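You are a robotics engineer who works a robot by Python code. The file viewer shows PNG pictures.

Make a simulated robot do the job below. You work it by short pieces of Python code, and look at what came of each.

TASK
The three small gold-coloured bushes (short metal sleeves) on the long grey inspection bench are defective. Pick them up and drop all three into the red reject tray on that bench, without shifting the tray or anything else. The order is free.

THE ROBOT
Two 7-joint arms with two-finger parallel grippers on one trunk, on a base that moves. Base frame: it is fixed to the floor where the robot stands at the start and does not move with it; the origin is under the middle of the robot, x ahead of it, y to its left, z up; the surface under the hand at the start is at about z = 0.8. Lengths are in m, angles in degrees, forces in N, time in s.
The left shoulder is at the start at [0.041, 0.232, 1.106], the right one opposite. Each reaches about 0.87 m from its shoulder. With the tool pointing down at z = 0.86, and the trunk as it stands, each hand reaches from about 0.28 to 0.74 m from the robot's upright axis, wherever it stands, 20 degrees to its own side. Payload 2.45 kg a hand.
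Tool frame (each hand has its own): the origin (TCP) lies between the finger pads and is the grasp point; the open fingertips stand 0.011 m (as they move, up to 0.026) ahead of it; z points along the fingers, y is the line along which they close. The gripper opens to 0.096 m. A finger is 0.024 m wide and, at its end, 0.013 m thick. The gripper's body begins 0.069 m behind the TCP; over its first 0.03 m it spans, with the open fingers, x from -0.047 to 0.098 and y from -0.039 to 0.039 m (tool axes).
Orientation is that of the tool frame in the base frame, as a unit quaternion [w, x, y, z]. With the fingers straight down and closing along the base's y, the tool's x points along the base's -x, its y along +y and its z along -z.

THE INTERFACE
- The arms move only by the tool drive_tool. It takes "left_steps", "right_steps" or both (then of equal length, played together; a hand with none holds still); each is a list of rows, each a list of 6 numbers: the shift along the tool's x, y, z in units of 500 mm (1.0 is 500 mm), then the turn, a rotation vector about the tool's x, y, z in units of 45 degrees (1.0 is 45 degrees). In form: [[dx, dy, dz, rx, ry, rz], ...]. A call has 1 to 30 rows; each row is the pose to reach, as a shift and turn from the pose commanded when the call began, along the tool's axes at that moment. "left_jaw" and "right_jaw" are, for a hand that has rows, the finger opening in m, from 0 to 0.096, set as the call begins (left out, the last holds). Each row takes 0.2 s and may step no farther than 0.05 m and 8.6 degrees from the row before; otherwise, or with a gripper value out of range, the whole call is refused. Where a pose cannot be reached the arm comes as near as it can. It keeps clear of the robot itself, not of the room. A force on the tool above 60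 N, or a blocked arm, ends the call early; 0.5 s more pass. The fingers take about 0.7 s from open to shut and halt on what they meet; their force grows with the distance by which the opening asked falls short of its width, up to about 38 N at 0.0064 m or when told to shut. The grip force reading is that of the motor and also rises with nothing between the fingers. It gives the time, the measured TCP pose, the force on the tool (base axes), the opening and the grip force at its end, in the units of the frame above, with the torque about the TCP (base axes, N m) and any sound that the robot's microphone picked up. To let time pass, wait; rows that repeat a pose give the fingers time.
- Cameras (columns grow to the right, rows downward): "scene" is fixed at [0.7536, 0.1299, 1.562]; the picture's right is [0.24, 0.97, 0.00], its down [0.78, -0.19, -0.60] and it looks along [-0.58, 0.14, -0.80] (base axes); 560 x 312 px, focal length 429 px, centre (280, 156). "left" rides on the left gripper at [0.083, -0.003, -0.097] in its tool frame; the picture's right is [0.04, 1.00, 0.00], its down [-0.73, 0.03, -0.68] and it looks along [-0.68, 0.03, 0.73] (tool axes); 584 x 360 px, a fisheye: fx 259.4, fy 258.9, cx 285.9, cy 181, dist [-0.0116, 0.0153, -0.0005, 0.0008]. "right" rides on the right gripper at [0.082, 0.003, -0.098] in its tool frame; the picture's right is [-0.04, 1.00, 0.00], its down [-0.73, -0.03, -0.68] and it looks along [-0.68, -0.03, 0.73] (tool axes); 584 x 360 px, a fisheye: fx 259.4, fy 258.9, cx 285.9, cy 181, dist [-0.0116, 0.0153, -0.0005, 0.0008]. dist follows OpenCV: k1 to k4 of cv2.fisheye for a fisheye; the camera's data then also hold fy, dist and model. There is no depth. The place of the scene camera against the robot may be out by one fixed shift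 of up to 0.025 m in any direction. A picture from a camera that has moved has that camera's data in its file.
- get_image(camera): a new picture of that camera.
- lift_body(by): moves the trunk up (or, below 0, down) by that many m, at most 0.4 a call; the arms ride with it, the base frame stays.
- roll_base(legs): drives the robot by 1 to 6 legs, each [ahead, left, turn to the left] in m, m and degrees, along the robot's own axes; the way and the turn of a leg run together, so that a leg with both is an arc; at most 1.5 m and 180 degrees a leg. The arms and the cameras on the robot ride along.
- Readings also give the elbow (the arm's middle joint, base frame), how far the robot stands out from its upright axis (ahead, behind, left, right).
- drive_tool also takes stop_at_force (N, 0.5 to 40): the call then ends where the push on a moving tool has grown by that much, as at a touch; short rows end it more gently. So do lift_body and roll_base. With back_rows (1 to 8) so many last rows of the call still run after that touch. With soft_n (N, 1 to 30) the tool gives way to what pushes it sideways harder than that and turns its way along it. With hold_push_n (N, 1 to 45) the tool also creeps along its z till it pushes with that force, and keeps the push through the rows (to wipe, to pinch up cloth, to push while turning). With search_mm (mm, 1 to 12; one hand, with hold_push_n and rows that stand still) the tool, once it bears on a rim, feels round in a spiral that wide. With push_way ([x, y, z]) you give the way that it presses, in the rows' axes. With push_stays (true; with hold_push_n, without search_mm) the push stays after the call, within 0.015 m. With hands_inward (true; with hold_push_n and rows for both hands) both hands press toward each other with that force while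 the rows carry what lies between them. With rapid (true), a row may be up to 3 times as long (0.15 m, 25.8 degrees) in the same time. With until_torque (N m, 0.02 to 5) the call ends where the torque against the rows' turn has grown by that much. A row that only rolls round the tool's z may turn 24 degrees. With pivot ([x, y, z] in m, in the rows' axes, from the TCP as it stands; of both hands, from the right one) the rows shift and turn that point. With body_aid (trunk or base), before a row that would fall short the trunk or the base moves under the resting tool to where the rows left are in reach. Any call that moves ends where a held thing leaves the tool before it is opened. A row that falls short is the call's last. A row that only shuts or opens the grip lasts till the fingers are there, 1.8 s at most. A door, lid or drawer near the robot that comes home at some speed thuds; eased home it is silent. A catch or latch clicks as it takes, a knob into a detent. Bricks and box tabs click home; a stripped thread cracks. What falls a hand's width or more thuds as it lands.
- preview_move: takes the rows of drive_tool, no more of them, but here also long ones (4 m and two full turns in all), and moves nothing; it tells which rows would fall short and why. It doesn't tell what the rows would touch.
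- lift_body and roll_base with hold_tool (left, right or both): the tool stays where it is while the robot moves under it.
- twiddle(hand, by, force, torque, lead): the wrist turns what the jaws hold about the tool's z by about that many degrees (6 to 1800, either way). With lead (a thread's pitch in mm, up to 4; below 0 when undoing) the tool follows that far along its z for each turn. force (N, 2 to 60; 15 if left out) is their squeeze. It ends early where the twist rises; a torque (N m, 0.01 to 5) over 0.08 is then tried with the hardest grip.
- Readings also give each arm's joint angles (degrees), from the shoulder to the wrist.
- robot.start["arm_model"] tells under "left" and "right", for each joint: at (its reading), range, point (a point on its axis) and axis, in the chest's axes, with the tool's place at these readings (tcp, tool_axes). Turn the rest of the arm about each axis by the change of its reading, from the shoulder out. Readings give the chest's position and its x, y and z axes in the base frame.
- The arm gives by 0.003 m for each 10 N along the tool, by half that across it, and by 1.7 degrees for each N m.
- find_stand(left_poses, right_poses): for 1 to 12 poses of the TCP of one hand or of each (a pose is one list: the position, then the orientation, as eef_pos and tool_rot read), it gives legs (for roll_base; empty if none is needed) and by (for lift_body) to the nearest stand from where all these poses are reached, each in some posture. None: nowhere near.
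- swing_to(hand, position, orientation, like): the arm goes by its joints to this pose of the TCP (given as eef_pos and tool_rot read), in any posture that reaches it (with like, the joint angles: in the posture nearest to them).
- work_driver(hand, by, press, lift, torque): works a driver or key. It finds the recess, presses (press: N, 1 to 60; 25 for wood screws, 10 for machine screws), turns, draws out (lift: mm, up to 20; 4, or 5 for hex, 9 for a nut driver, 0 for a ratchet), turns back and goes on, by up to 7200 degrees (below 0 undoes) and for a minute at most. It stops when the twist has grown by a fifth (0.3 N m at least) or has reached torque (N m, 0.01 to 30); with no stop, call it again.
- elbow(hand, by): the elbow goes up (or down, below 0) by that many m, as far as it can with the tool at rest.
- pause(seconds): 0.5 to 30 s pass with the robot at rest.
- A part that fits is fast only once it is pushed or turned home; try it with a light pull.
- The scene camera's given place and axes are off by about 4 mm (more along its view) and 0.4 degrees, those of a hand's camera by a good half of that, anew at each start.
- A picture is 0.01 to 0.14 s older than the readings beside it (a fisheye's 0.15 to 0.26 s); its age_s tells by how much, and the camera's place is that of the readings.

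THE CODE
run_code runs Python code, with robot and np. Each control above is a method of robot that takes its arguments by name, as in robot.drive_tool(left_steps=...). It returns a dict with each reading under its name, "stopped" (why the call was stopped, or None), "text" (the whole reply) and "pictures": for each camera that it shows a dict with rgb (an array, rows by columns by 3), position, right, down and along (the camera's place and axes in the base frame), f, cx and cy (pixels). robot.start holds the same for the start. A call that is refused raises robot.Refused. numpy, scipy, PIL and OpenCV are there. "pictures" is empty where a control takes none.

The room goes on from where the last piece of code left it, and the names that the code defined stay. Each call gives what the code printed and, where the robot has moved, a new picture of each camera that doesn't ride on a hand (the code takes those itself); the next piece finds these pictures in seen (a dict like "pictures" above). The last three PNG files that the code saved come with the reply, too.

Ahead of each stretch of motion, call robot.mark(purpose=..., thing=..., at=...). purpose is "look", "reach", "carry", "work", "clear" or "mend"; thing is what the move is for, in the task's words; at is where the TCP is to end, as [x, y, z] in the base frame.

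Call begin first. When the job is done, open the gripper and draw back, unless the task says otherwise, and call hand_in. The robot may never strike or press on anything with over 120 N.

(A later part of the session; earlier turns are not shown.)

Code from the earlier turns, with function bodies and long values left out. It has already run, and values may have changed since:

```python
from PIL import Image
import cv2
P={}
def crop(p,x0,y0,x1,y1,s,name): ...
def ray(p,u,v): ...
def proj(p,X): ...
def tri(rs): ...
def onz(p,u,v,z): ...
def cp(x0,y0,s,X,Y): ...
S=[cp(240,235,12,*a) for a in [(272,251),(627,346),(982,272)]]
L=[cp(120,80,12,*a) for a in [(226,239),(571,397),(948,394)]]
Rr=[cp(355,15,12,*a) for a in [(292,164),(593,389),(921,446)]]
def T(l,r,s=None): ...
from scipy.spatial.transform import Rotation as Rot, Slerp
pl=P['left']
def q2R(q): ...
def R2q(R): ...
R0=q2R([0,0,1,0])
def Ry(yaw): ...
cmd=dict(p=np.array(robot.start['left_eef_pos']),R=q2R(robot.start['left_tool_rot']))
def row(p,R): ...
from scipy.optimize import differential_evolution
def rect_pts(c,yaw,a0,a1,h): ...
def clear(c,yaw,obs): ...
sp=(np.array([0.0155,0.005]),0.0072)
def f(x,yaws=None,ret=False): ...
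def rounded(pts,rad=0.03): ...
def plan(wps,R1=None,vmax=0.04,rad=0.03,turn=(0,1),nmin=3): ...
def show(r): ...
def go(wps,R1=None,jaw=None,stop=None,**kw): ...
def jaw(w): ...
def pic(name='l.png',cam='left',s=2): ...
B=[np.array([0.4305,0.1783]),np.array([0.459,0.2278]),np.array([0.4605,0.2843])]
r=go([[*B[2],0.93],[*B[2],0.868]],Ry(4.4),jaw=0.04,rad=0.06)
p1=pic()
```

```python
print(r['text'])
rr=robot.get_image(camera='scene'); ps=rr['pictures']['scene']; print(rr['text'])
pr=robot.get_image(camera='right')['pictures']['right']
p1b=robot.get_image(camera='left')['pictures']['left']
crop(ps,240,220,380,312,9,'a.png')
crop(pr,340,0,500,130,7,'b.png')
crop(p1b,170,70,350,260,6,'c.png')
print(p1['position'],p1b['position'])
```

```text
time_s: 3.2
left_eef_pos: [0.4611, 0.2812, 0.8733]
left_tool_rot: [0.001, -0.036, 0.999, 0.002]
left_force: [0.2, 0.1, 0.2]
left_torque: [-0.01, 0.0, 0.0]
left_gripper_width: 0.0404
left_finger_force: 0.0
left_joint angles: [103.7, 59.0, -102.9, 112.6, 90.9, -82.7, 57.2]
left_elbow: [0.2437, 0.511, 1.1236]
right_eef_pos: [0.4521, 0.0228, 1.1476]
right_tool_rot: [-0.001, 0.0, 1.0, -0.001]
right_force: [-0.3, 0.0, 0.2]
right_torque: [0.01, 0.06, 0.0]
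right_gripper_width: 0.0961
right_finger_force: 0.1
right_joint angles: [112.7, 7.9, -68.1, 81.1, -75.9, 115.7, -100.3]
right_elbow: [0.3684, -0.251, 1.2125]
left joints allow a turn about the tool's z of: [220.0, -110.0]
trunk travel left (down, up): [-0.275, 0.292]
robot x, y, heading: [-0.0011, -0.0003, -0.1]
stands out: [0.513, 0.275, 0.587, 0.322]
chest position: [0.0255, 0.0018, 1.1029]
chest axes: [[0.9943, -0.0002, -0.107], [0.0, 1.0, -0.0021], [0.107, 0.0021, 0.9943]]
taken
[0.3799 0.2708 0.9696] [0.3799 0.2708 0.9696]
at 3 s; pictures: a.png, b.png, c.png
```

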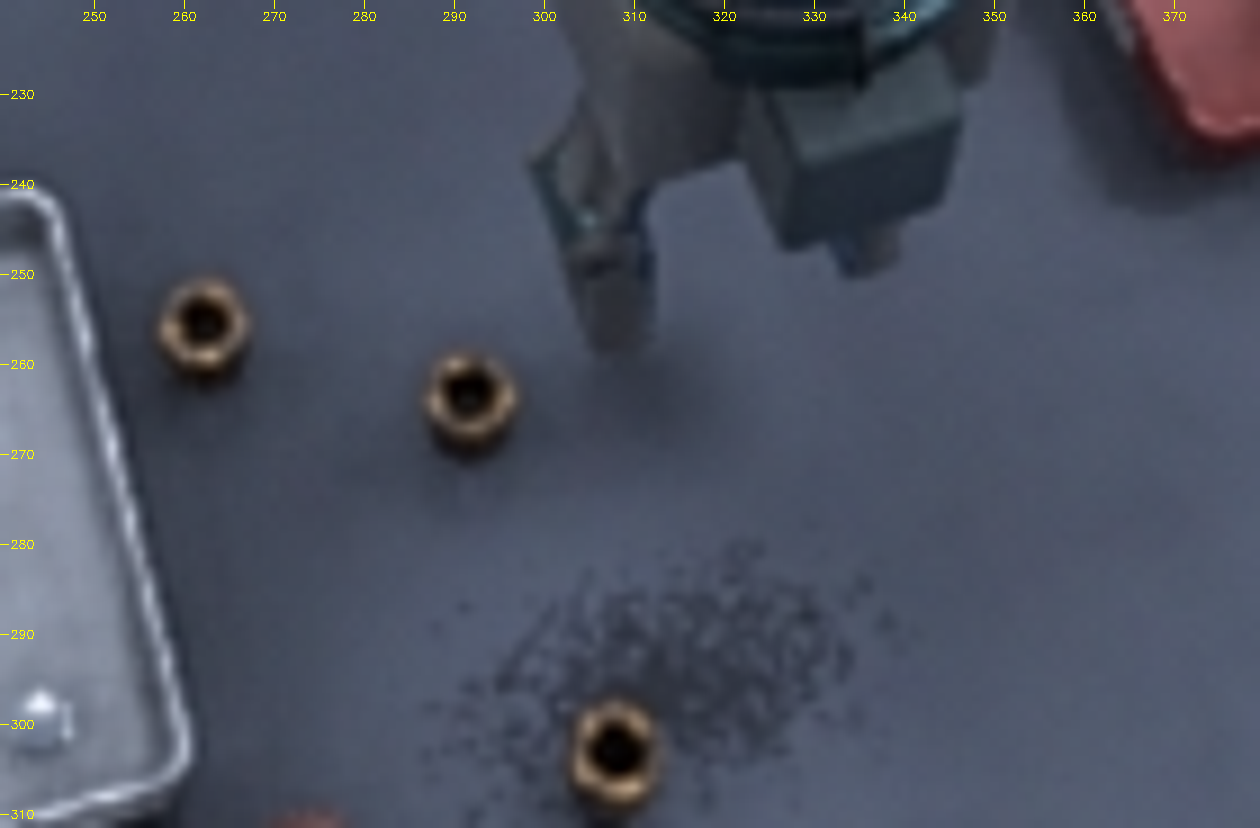

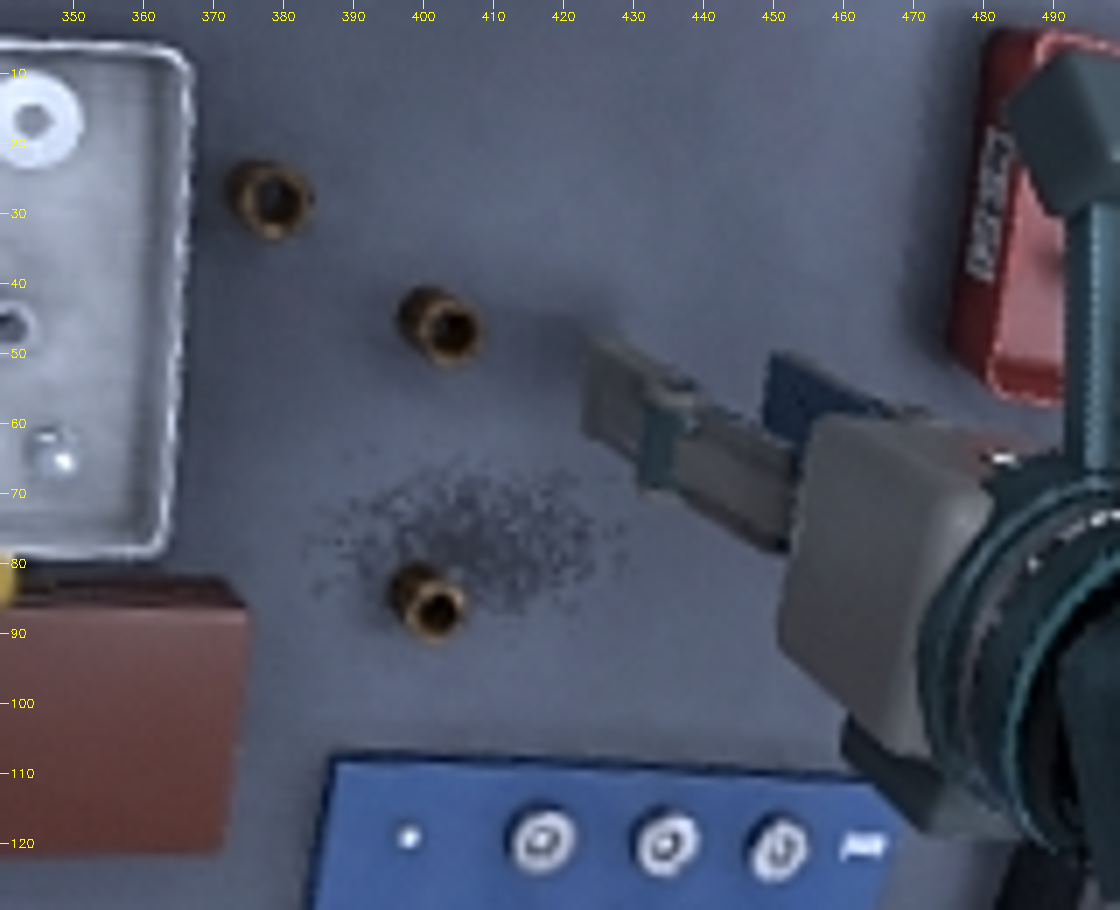

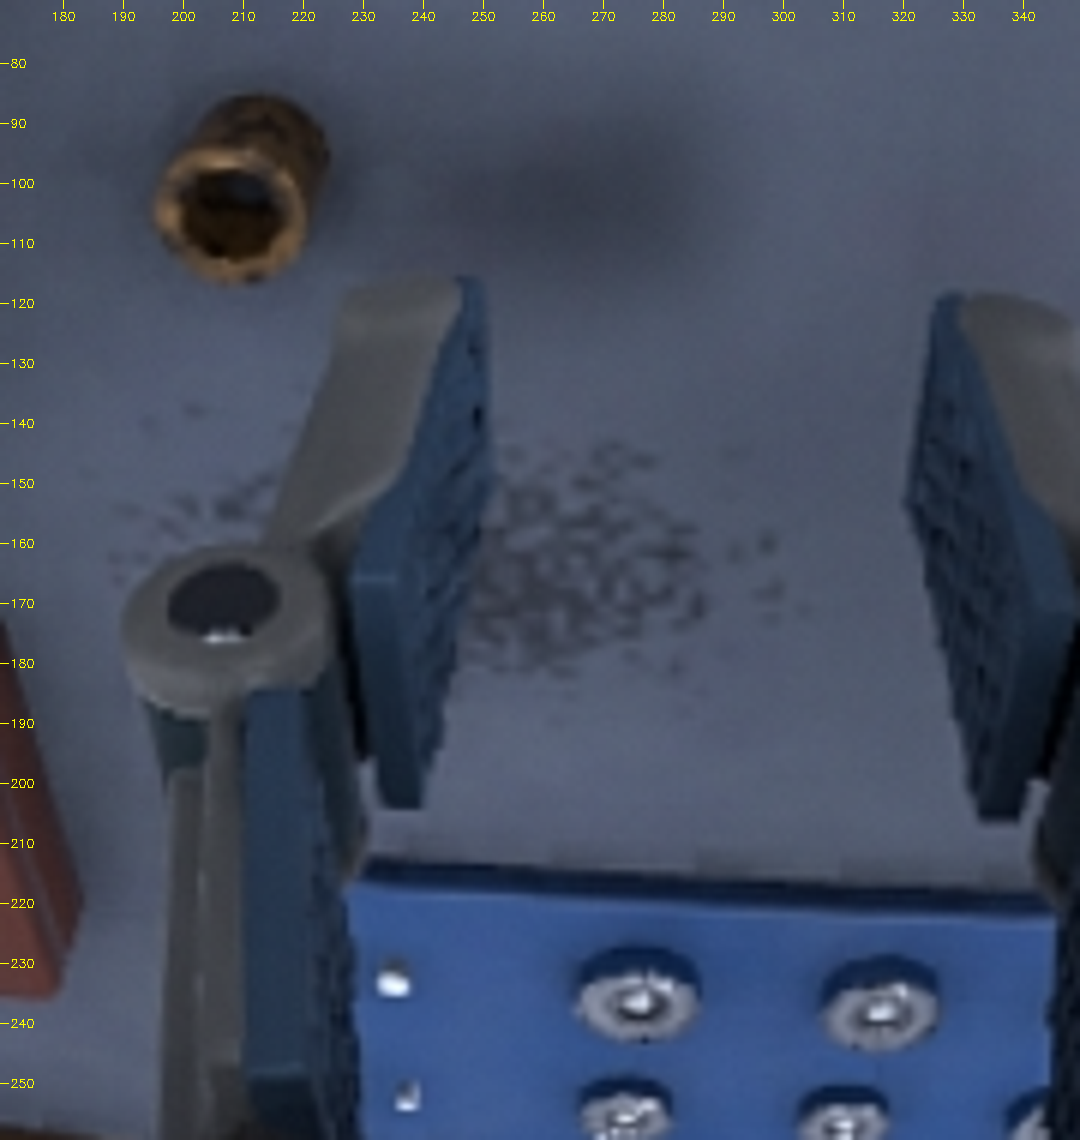

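```python
n_s=cp(240,220,9,616,751); n_r=cp(340,0,7,437,610)
print('scene',onz(ps,*n_s,0.816),'right',onz(pr,*n_r,0.816))
for i in (0,1): print('ref',i,onz(P['scene'],*S[i],0.816),onz(P['right'],*Rr[i],0.816))
print('ref now',onz(pr,*cp(340,0,7,278,201),0.816),onz(pr,*cp(340,0,7,453,331),0.816))
crop(p1b,115,40,235,125,10,'a.png')
crop(p1b,420,0,570,150,7,'b.png')
```

```text
scene [0.5301 0.2353 0.816 ] right [0.5367 0.2351 0.816 ]
ref 0 [0.4254 0.1774 0.816 ] [0.4318 0.1776 0.816 ]
ref 1 [0.4535 0.2266 0.816 ] [0.4605 0.227  0.816 ]
ref now [0.4316 0.1779 0.816 ] [0.4599 0.2272 0.816 ]
at 3 s; pictures: a.png, b.png
```

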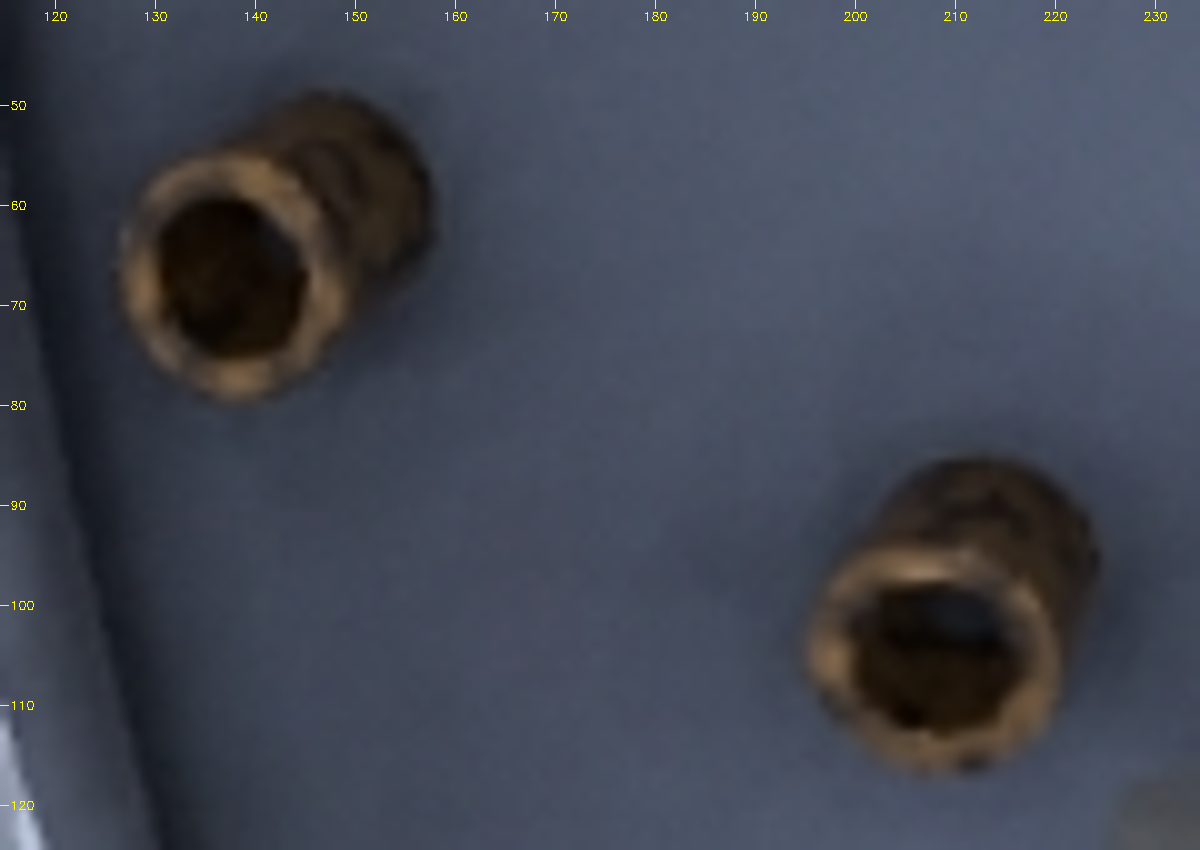

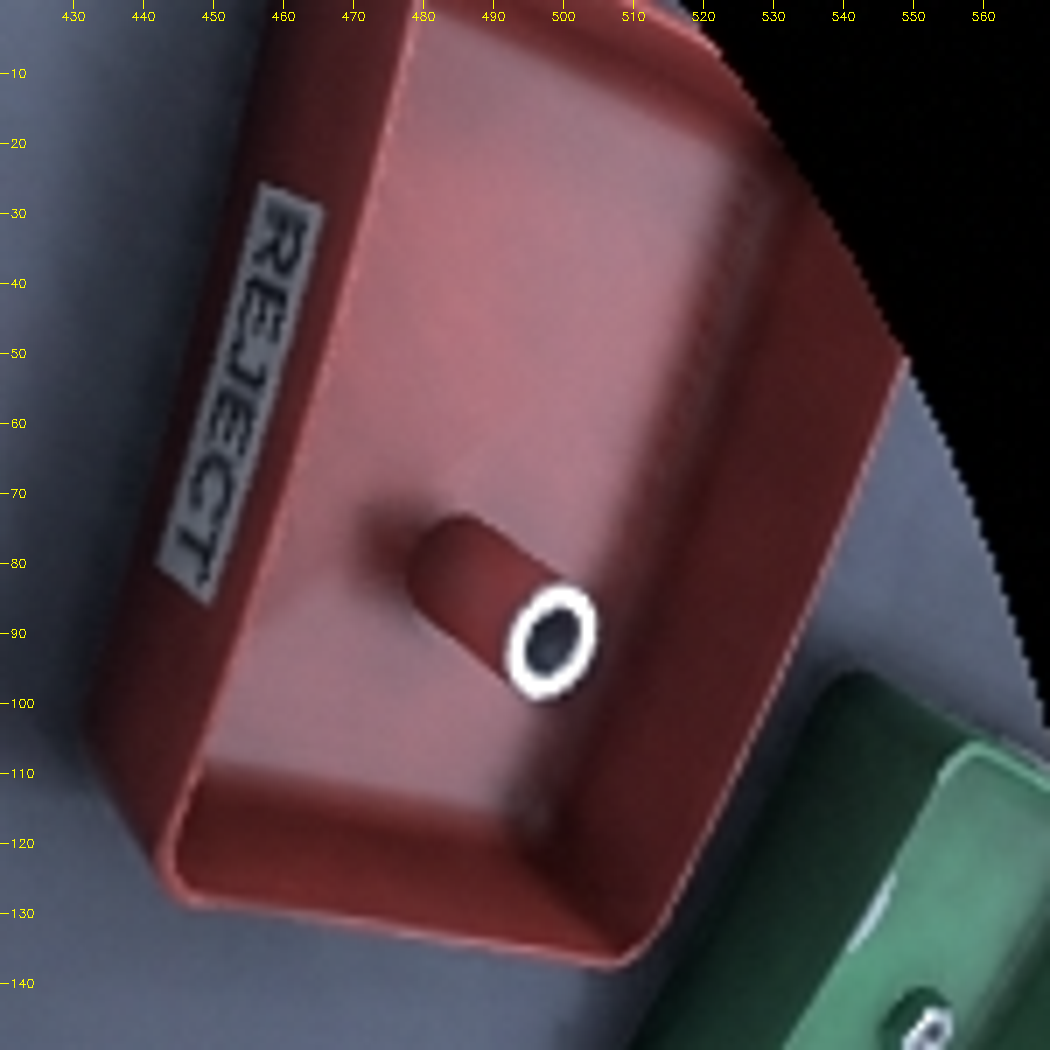

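```python
from scipy.optimize import least_squares
views={'L0':(P['left'],'l'),'R0':(P['right'],'r'),'S0':(P['scene'],'s'),'L1':(p1b,'l'),'R1':(pr,'r'),'S1':(ps,'s')}
obs=[]
for i in range(3):
    obs+=[(f'b{i}','L0',L[i]),(f'b{i}','R0',Rr[i]),(f'b{i}','S0',S[i])]
obs+=[('b0','L1',cp(115,40,10,233,276)),('b1','L1',cp(115,40,10,935,658)),('bn','R1',n_r),('bn','S1',n_s),
 ('sp','L0',cp(240,25,10,537,586)),('sp','R0',cp(455,0,10,447,405)),('sp','S0',cp(335,170,10,516,434)),('sp','L1',cp(420,0,7,552,641)),
 ('c3','L0',cp(240,25,10,778,803)),('c3','R0',cp(455,0,10,545,595)),('c3','S0',cp(335,170,10,760,525)),('c3','L1',cp(420,0,7,632,958)),
 ('c4','L0',cp(240,25,10,243,815)),('c4','R0',cp(455,0,10,272,560)),('c4','S0',cp(335,170,10,392,643)),('c4','L1',cp(420,0,7,174,890)),
 ('w1','L0',cp(50,65,9,570,247)),('w1','R0',cp(260,0,9,761,154)),('w1','S0',cp(150,215,9,730,386)),('w1','L1',(160/2-.5,102/2-.5)),
 ('w2','L0',cp(50,65,9,459,311)),('w2','R0',cp(260,0,9,576,197)),('w2','S0',cp(150,215,9,579,467)),('w2','L1',(110/2-.5,134/2-.5)),
 ('yb','L0',cp(50,65,9,502,648)),('yb','R0',cp(260,0,9,478,603)),('yb','L1',(135/2-.5,293/2-.5))]
def adj(p,e):
    M=np.array([p['right'],p['down'],p['along']]).T
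    M2=M@Rot.from_rotvec(e[3:]).as_matrix(); q=dict(p)
    q.update(position=p['position']+M@e[:3],right=M2[:,0],down=M2[:,1],along=M2[:,2]);return q
def ba():
    names=sorted({o[0] for o in obs})
    X0=[tri([ray(views[v][0],*uv) for n_,v,uv in obs if n_==n])[0] for n in names]
    sig=np.r_[[.002]*3,[.0035]*3,[.002]*3,[.0035]*3,[.012]*3,[.006]*3]
    def res(x):
        E=dict(l=x[:6],r=x[6:12],s=x[12:18]);X=dict(zip(names,x[18:].reshape(-1,3)))
        V={k:adj(p,E[c]) for k,(p,c) in views.items()}
        o=[(proj(V[v],X[n])-uv)/0.5 for n,v,uv in obs]
        bz=np.array([X[n][2] for n in names if n[0]=='b'])
        return np.r_[np.concatenate(o),x[:18]/sig,(bz-bz.mean())/0.0002]
    s=least_squares(res,np.r_[np.zeros(18),np.ravel(X0)],x_scale=0.001)
    C=np.linalg.inv(s.jac.T@s.jac);sd=np.sqrt(np.diag(C))
    print('rms',np.sqrt(np.mean(s.fun[:2*len(obs)]**2))*0.5,'left',s.x[:6],'right',s.x[6:12],'scene',s.x[12:18])
    X=dict(zip(names,s.x[18:].reshape(-1,3)))
    for i,n in enumerate(names):print(n,X[n],sd[18+3*i:21+3*i])
    return X,dict(l=s.x[:6],r=s.x[6:12],s=s.x[12:18])
X,E=ba()
q=adj(p1b,E['l'])
def overlay(p,circs,box,s,name,lines=()):
    x0,y0,x1,y1=box
    a=np.array(Image.fromarray(p['rgb']).crop(box).resize(((x1-x0)*s,(y1-y0)*s),Image.BICUBIC)).copy()
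    a=(255*(a/255.)**0.7).astype(np.uint8)
    def px(Q): u=proj(p,Q);return (int((u[0]-x0+.5)*s),int((u[1]-y0+.5)*s))
    for c,rad in circs:
        for t in np.linspace(0,2*np.pi,40): cv2.circle(a,px(np.array(c)+rad*np.array([np.cos(t),np.sin(t),0])),1,(0,255,0),-1)
    for A,B_ in lines:
        for t in np.linspace(0,1,30): cv2.circle(a,px(np.array(A)*(1-t)+np.array(B_)*t),1,(0,255,255),-1)
    Image.fromarray(a).save(name)
overlay(q,[(X[n]-[0,0,h],0.009) for n in('b0','b1') for h in (0,0.016)],(115,40,235,125),10,'a.png')
Rt=q2R(r['left_tool_rot']);pt=np.array(r['left_eef_pos'])
ln=[]
for sy in(-1,1):
    ln+=[(pt+Rt.apply([0.012,sy*0.0202,0.025]),pt+Rt.apply([-0.012,sy*0.0202,0.025])),(pt+Rt.apply([0.012,sy*0.0202,0.025]),pt+Rt.apply([0.012,sy*0.0202,-0.01]))]
overlay(q,[],(200,90,380,220),6,'b.png',ln)
```

```text
rms 0.21355505508190778 left [ 0.0005 -0.0001 -0.0001 -0.0072 -0.001  -0.0027] right [ 0.0001  0.0001  0.0002 -0.0009  0.0006 -0.0031] scene [ 0.0013  0.0033 -0.0086 -0.0019  0.0021  0.0036]
b0 [0.4323 0.1776 0.8145] [0.0016 0.0016 0.0022]
b1 [0.4609 0.2272 0.8145] [0.0016 0.0016 0.0022]
b2 [0.4626 0.2839 0.8145] [0.0017 0.0017 0.0022]
bn [0.5376 0.2357 0.8145] [0.0018 0.0017 0.0022]
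c3 [0.4406 0.4714 0.8251] [0.0017 0.0019 0.0019]
c4 [0.4467 0.3923 0.8275] [0.0017 0.0018 0.0019]
sp [0.4086 0.4339 0.8215] [0.0017 0.0018 0.0019]
w1 [0.4174 0.1199 0.8054] [0.0016 0.0016 0.0024]
w2 [0.4273 0.0864 0.8054] [0.0016 0.0017 0.0024]
yb [0.5083 0.0686 0.8083] [0.0018 0.0018 0.0025]
at 3 s; pictures: a.png, b.png
```

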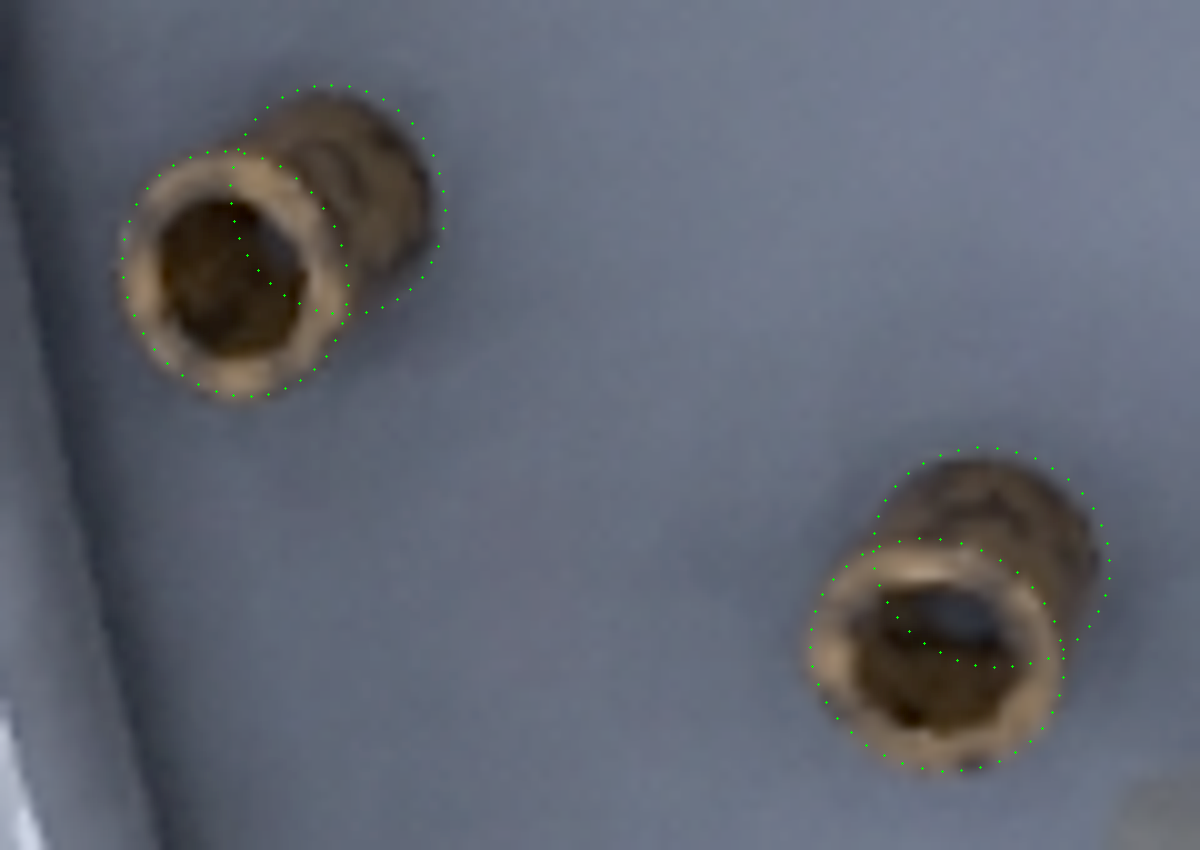

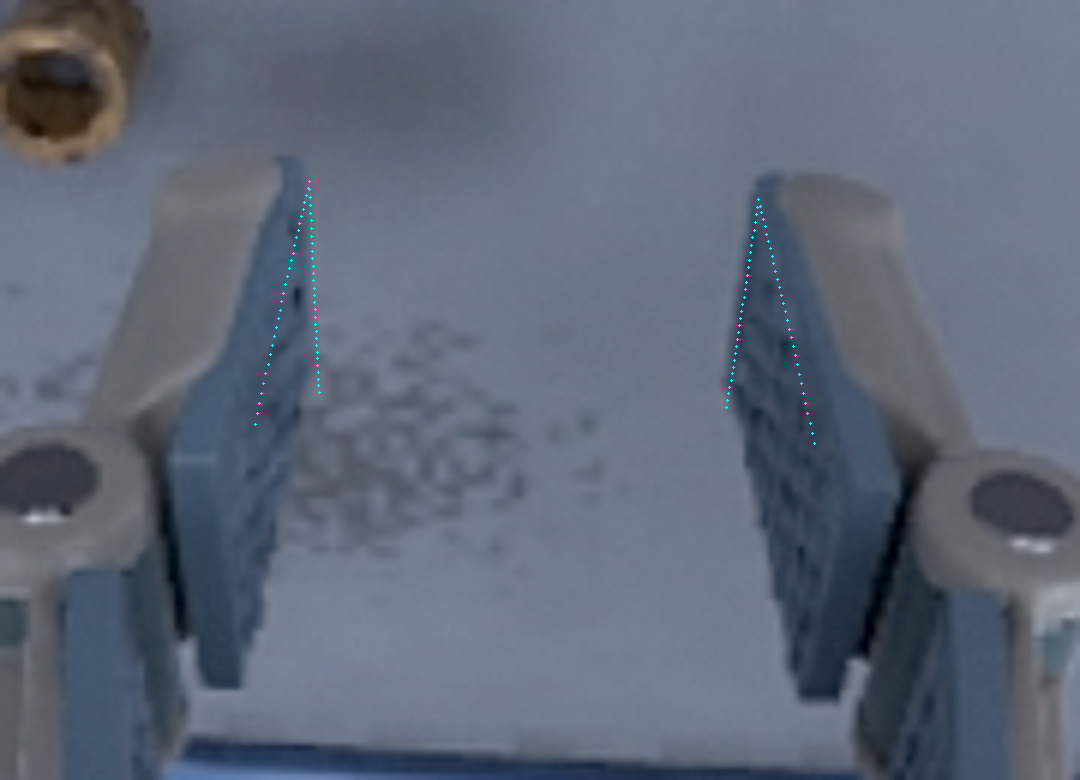

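```python
cmd.update(p=np.array(r['left_eef_pos']),R=q2R(r['left_tool_rot']))
robot.mark(purpose='reach',thing='first gold-coloured bush (the middle one)',at=[0.4605,0.227,0.830])
r=go([[0.4605,0.227,0.868],[0.4605,0.227,0.852]],Ry(4.4),vmax=0.025,rad=0.02)
p2=pic(); q=adj(p2,E['l'])
overlay(q,[(X['b1']-[0,0,h],0.009) for h in (0,0.014)],(210,70,370,200),6,'a.png')
```

```text
4 rows
{'stopped': None, 'time_s': 4.5, 'left_eef_pos': [0.4573, 0.2263, 0.8498], 'left_tool_rot': [-0.002, -0.041, 0.999, -0.002], 'left_force': [-0.9, -0.4, 0.4], 'left_gripper_width': 0.0404, 'left_finger_force': 0.0, 'left_joint angles': [98.3, 51.8, -102.4, 112.7, 87.8, -79.8, 65.6], 'left_elbow': [0.2759, 0.4809, 1.1166]}
at 4 s; pictures: scene, l.png, a.png
```

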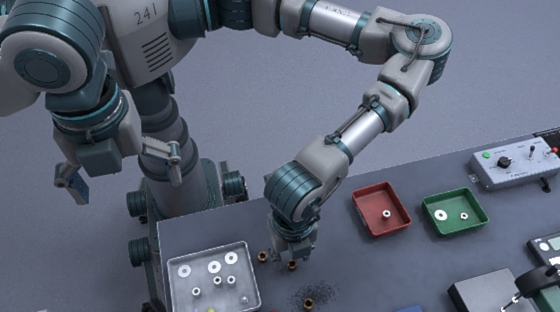

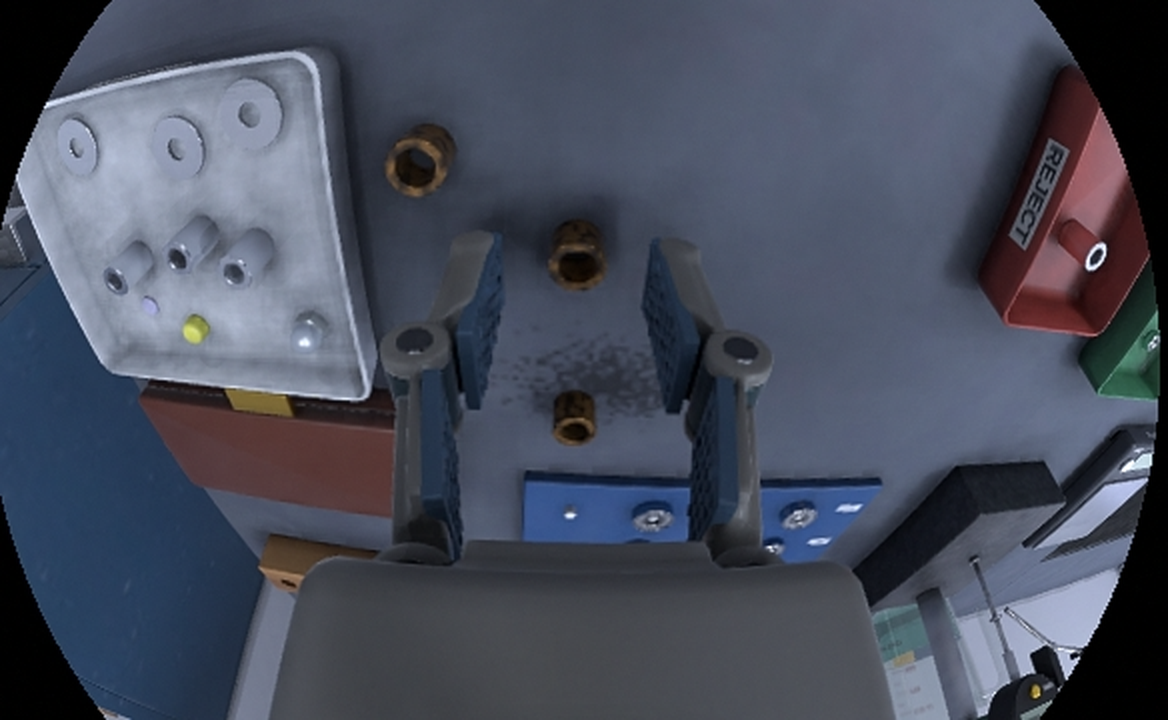

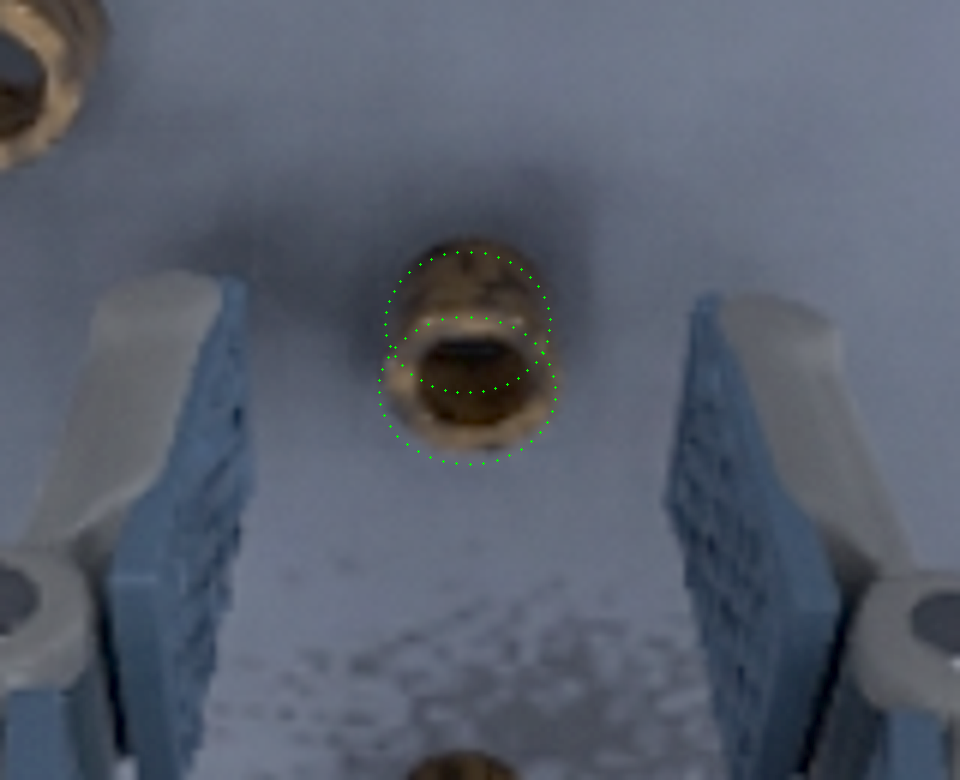

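```python
rr=robot.get_image(camera='left');p2b=rr['pictures']['left'];print(rr.keys(),rr['text'])
print(p2['position'],p2b['position'],p2['along'],p2b['along'],p2b['age_s'])
q=adj(p2b,E['l'])
overlay(q,[(X[n]-[0,0,h],0.009) for n in('b0','b1','bn') for h in (0,0.014)],(180,50,340,235),6,'a.png')
print(r['text'])
```

```text
dict_keys(['stopped', 'text', 'taken', 'pictures']) taken
[0.3757 0.2163 0.9486] [0.3757 0.2163 0.9486] [ 0.6708  0.0779 -0.7375] [ 0.6708  0.0779 -0.7375] 0.225
time_s: 4.5
left_eef_pos: [0.4573, 0.2263, 0.8498]
left_tool_rot: [-0.002, -0.041, 0.999, -0.002]
left_force: [-0.9, -0.4, 0.4]
left_torque: [0.0, 0.0, -0.01]
left_gripper_width: 0.0404
left_finger_force: 0.0
left_joint angles: [98.3, 51.8, -102.4, 112.7, 87.8, -79.8, 65.6]
left_elbow: [0.2759, 0.4809, 1.1166]
right_eef_pos: [0.4522, 0.0229, 1.1476]
right_tool_rot: [-0.001, 0.0, 1.0, -0.001]
right_force: [-0.3, 0.5, 0.4]
right_torque: [0.0, 0.03, 0.02]
right_gripper_width: 0.0961
right_finger_force: 0.0
right_joint angles: [111.5, 8.2, -68.7, 81.8, -76.3, 114.9, -100.3]
right_elbow: [0.3679, -0.2533, 1.2184]
left joints allow a turn about the tool's z of: [230.0, -100.0]
trunk travel left (down, up): [-0.275, 0.292]
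robot x, y, heading: [-0.0011, -0.0003, -0.1]
stands out: [0.509, 0.275, 0.557, 0.324]
chest position: [0.025, 0.0025, 1.1121]
chest axes: [[0.9951, -0.0002, -0.0987], [0.0, 1.0, -0.0018], [0.0987, 0.0018, 0.9951]]
at 4 s; pictures: a.png
```

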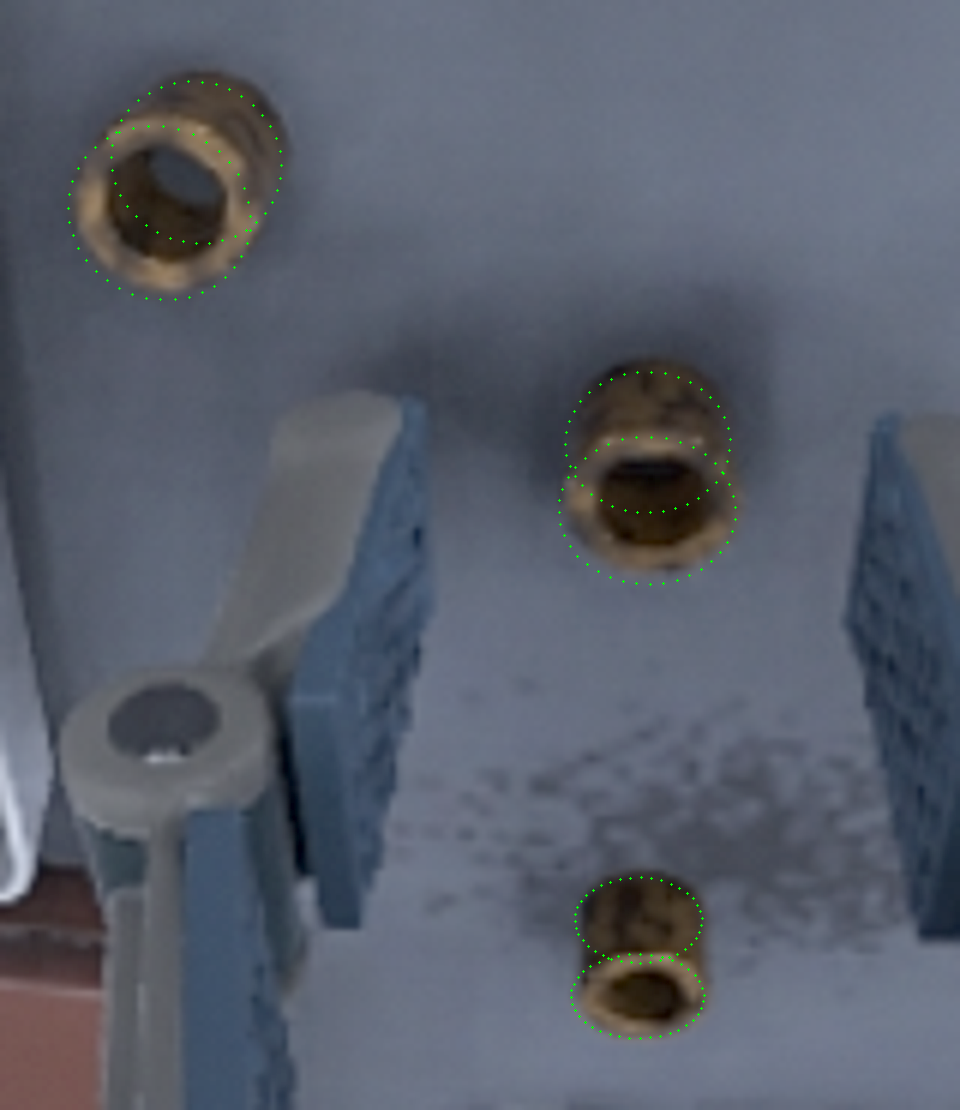

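```python
def sync(r): cmd.update(p=np.array(r['left_eef_pos']),R=q2R(r['left_tool_rot']))
sync(r)
r=go([[0.4595,0.2272,0.8305]],stop=6,vmax=0.012)
p3=pic()
```

```text
3 rows
{'stopped': None, 'time_s': 5.7, 'left_eef_pos': [0.4619, 0.2292, 0.8316], 'left_tool_rot': [-0.002, -0.041, 0.999, -0.002], 'left_force': [0.6, -0.5, 1.2], 'left_gripper_width': 0.0404, 'left_finger_force': 0.2, 'left_joint angles': [96.2, 51.4, -103.0, 111.1, 86.1, -78.1, 64.7], 'left_elbow': [0.2784, 0.4827, 1.1074]}
at 6 s; pictures: scene, l.png
```

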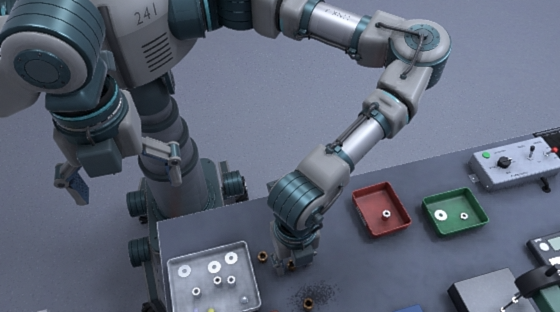

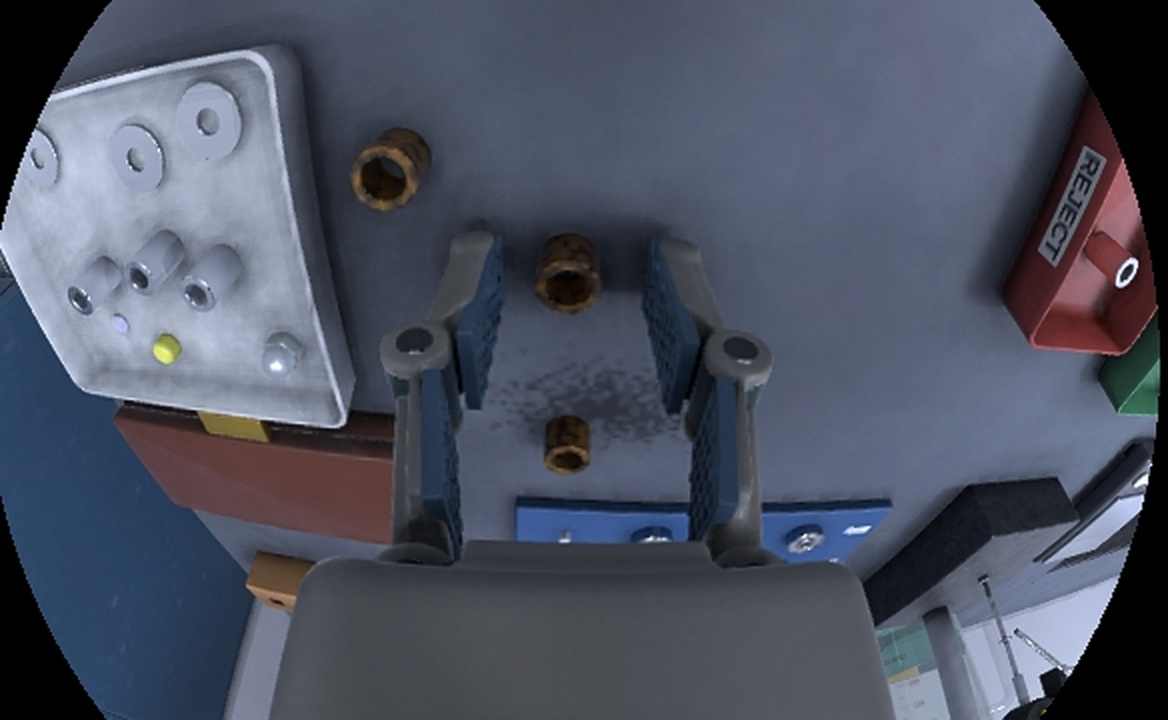

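```python
sync(r)
r=jaw(0.0)
p4=pic()
crop(p4,220,80,360,220,7,'a.png')
```

```text
{'stopped': None, 'time_s': 6.4, 'left_eef_pos': [0.4614, 0.2292, 0.8308], 'left_tool_rot': [0.001, -0.041, 0.999, -0.004], 'left_force': [0.6, 0.4, 0.5], 'left_gripper_width': 0.0177, 'left_finger_force': 37.7, 'left_joint angles': [96.1, 51.7, -103.0, 111.5, 85.6, -77.7, 64.9], 'left_elbow': [0.2747, 0.4832, 1.11]}
at 6 s; pictures: scene, l.png, a.png
```

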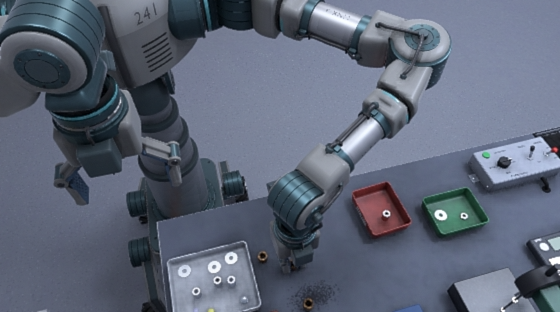

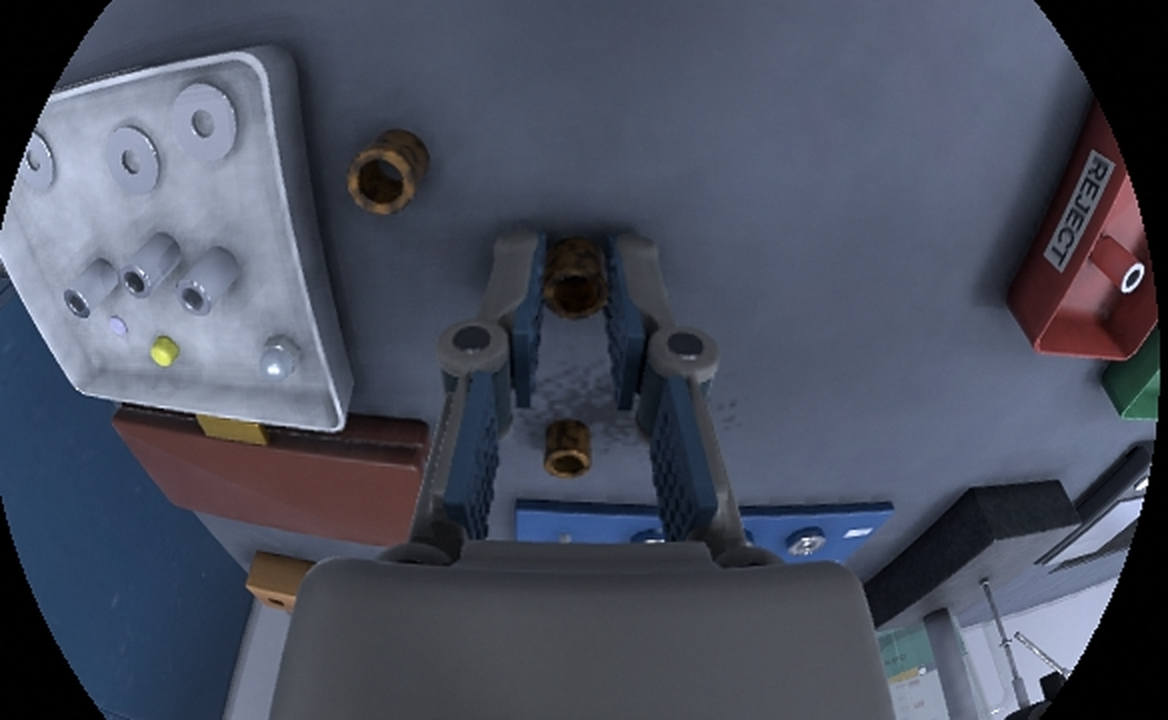

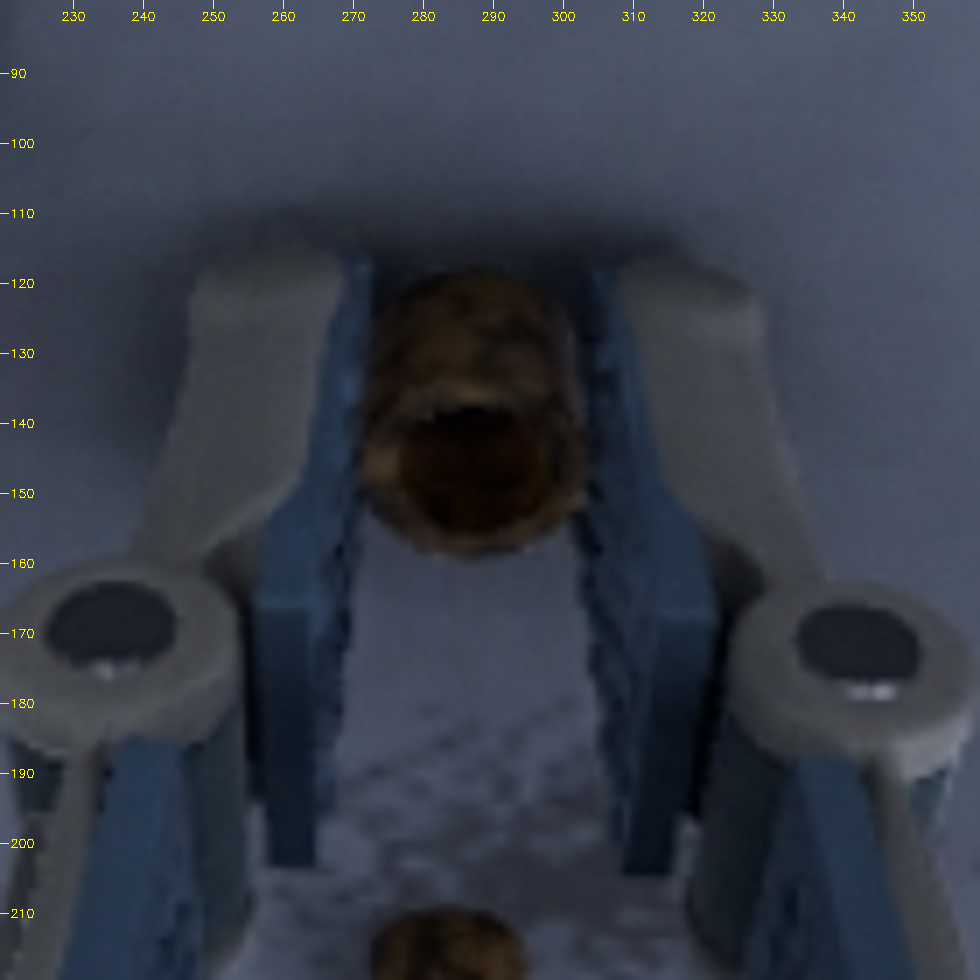

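```python
TC=np.array([0.3925,0.428]); ty=np.radians(4.4); U=np.array([np.cos(ty),np.sin(ty)]); V=np.array([-np.sin(ty),np.cos(ty)])
spot=lambda u,v: TC+u*U+v*V
s1=spot(-0.029,0.002)
robot.mark(purpose='carry',thing='first bush to the red reject tray',at=[*s1,0.837])
r=go([[cmd['p'][0],cmd['p'][1],0.895],[*s1,0.895],[*s1,0.866]],Ry(4.4),vmax=0.035,rad=0.04)
p5=pic()
def trayl(z=0.827,a=0.051,b=0.041):
    c=[np.r_[spot(su*a,sv*b),z] for su,sv in[(-1,-1),(-1,1),(1,1),(1,-1)]]
    return [(c[i],c[(i+1)%4]) for i in range(4)]
overlay(adj(p5,E['l']),[(X['sp'],0.007),([*s1,0.802],0.009)],(170,40,410,260),5,'a.png',trayl())
```

```text
12 rows
{'stopped': None, 'time_s': 9.3, 'left_eef_pos': [0.3637, 0.4282, 0.8649], 'left_tool_rot': [0.002, -0.036, 0.999, 0.001], 'left_force': [0.8, 1.0, -0.8], 'left_gripper_width': 0.0177, 'left_finger_force': 38.0, 'left_joint angles': [98.8, 88.2, -100.1, 121.9, 86.1, -84.1, 38.1], 'left_elbow': [0.0792, 0.5704, 1.1102]}
at 9 s; pictures: scene, l.png, a.png
```

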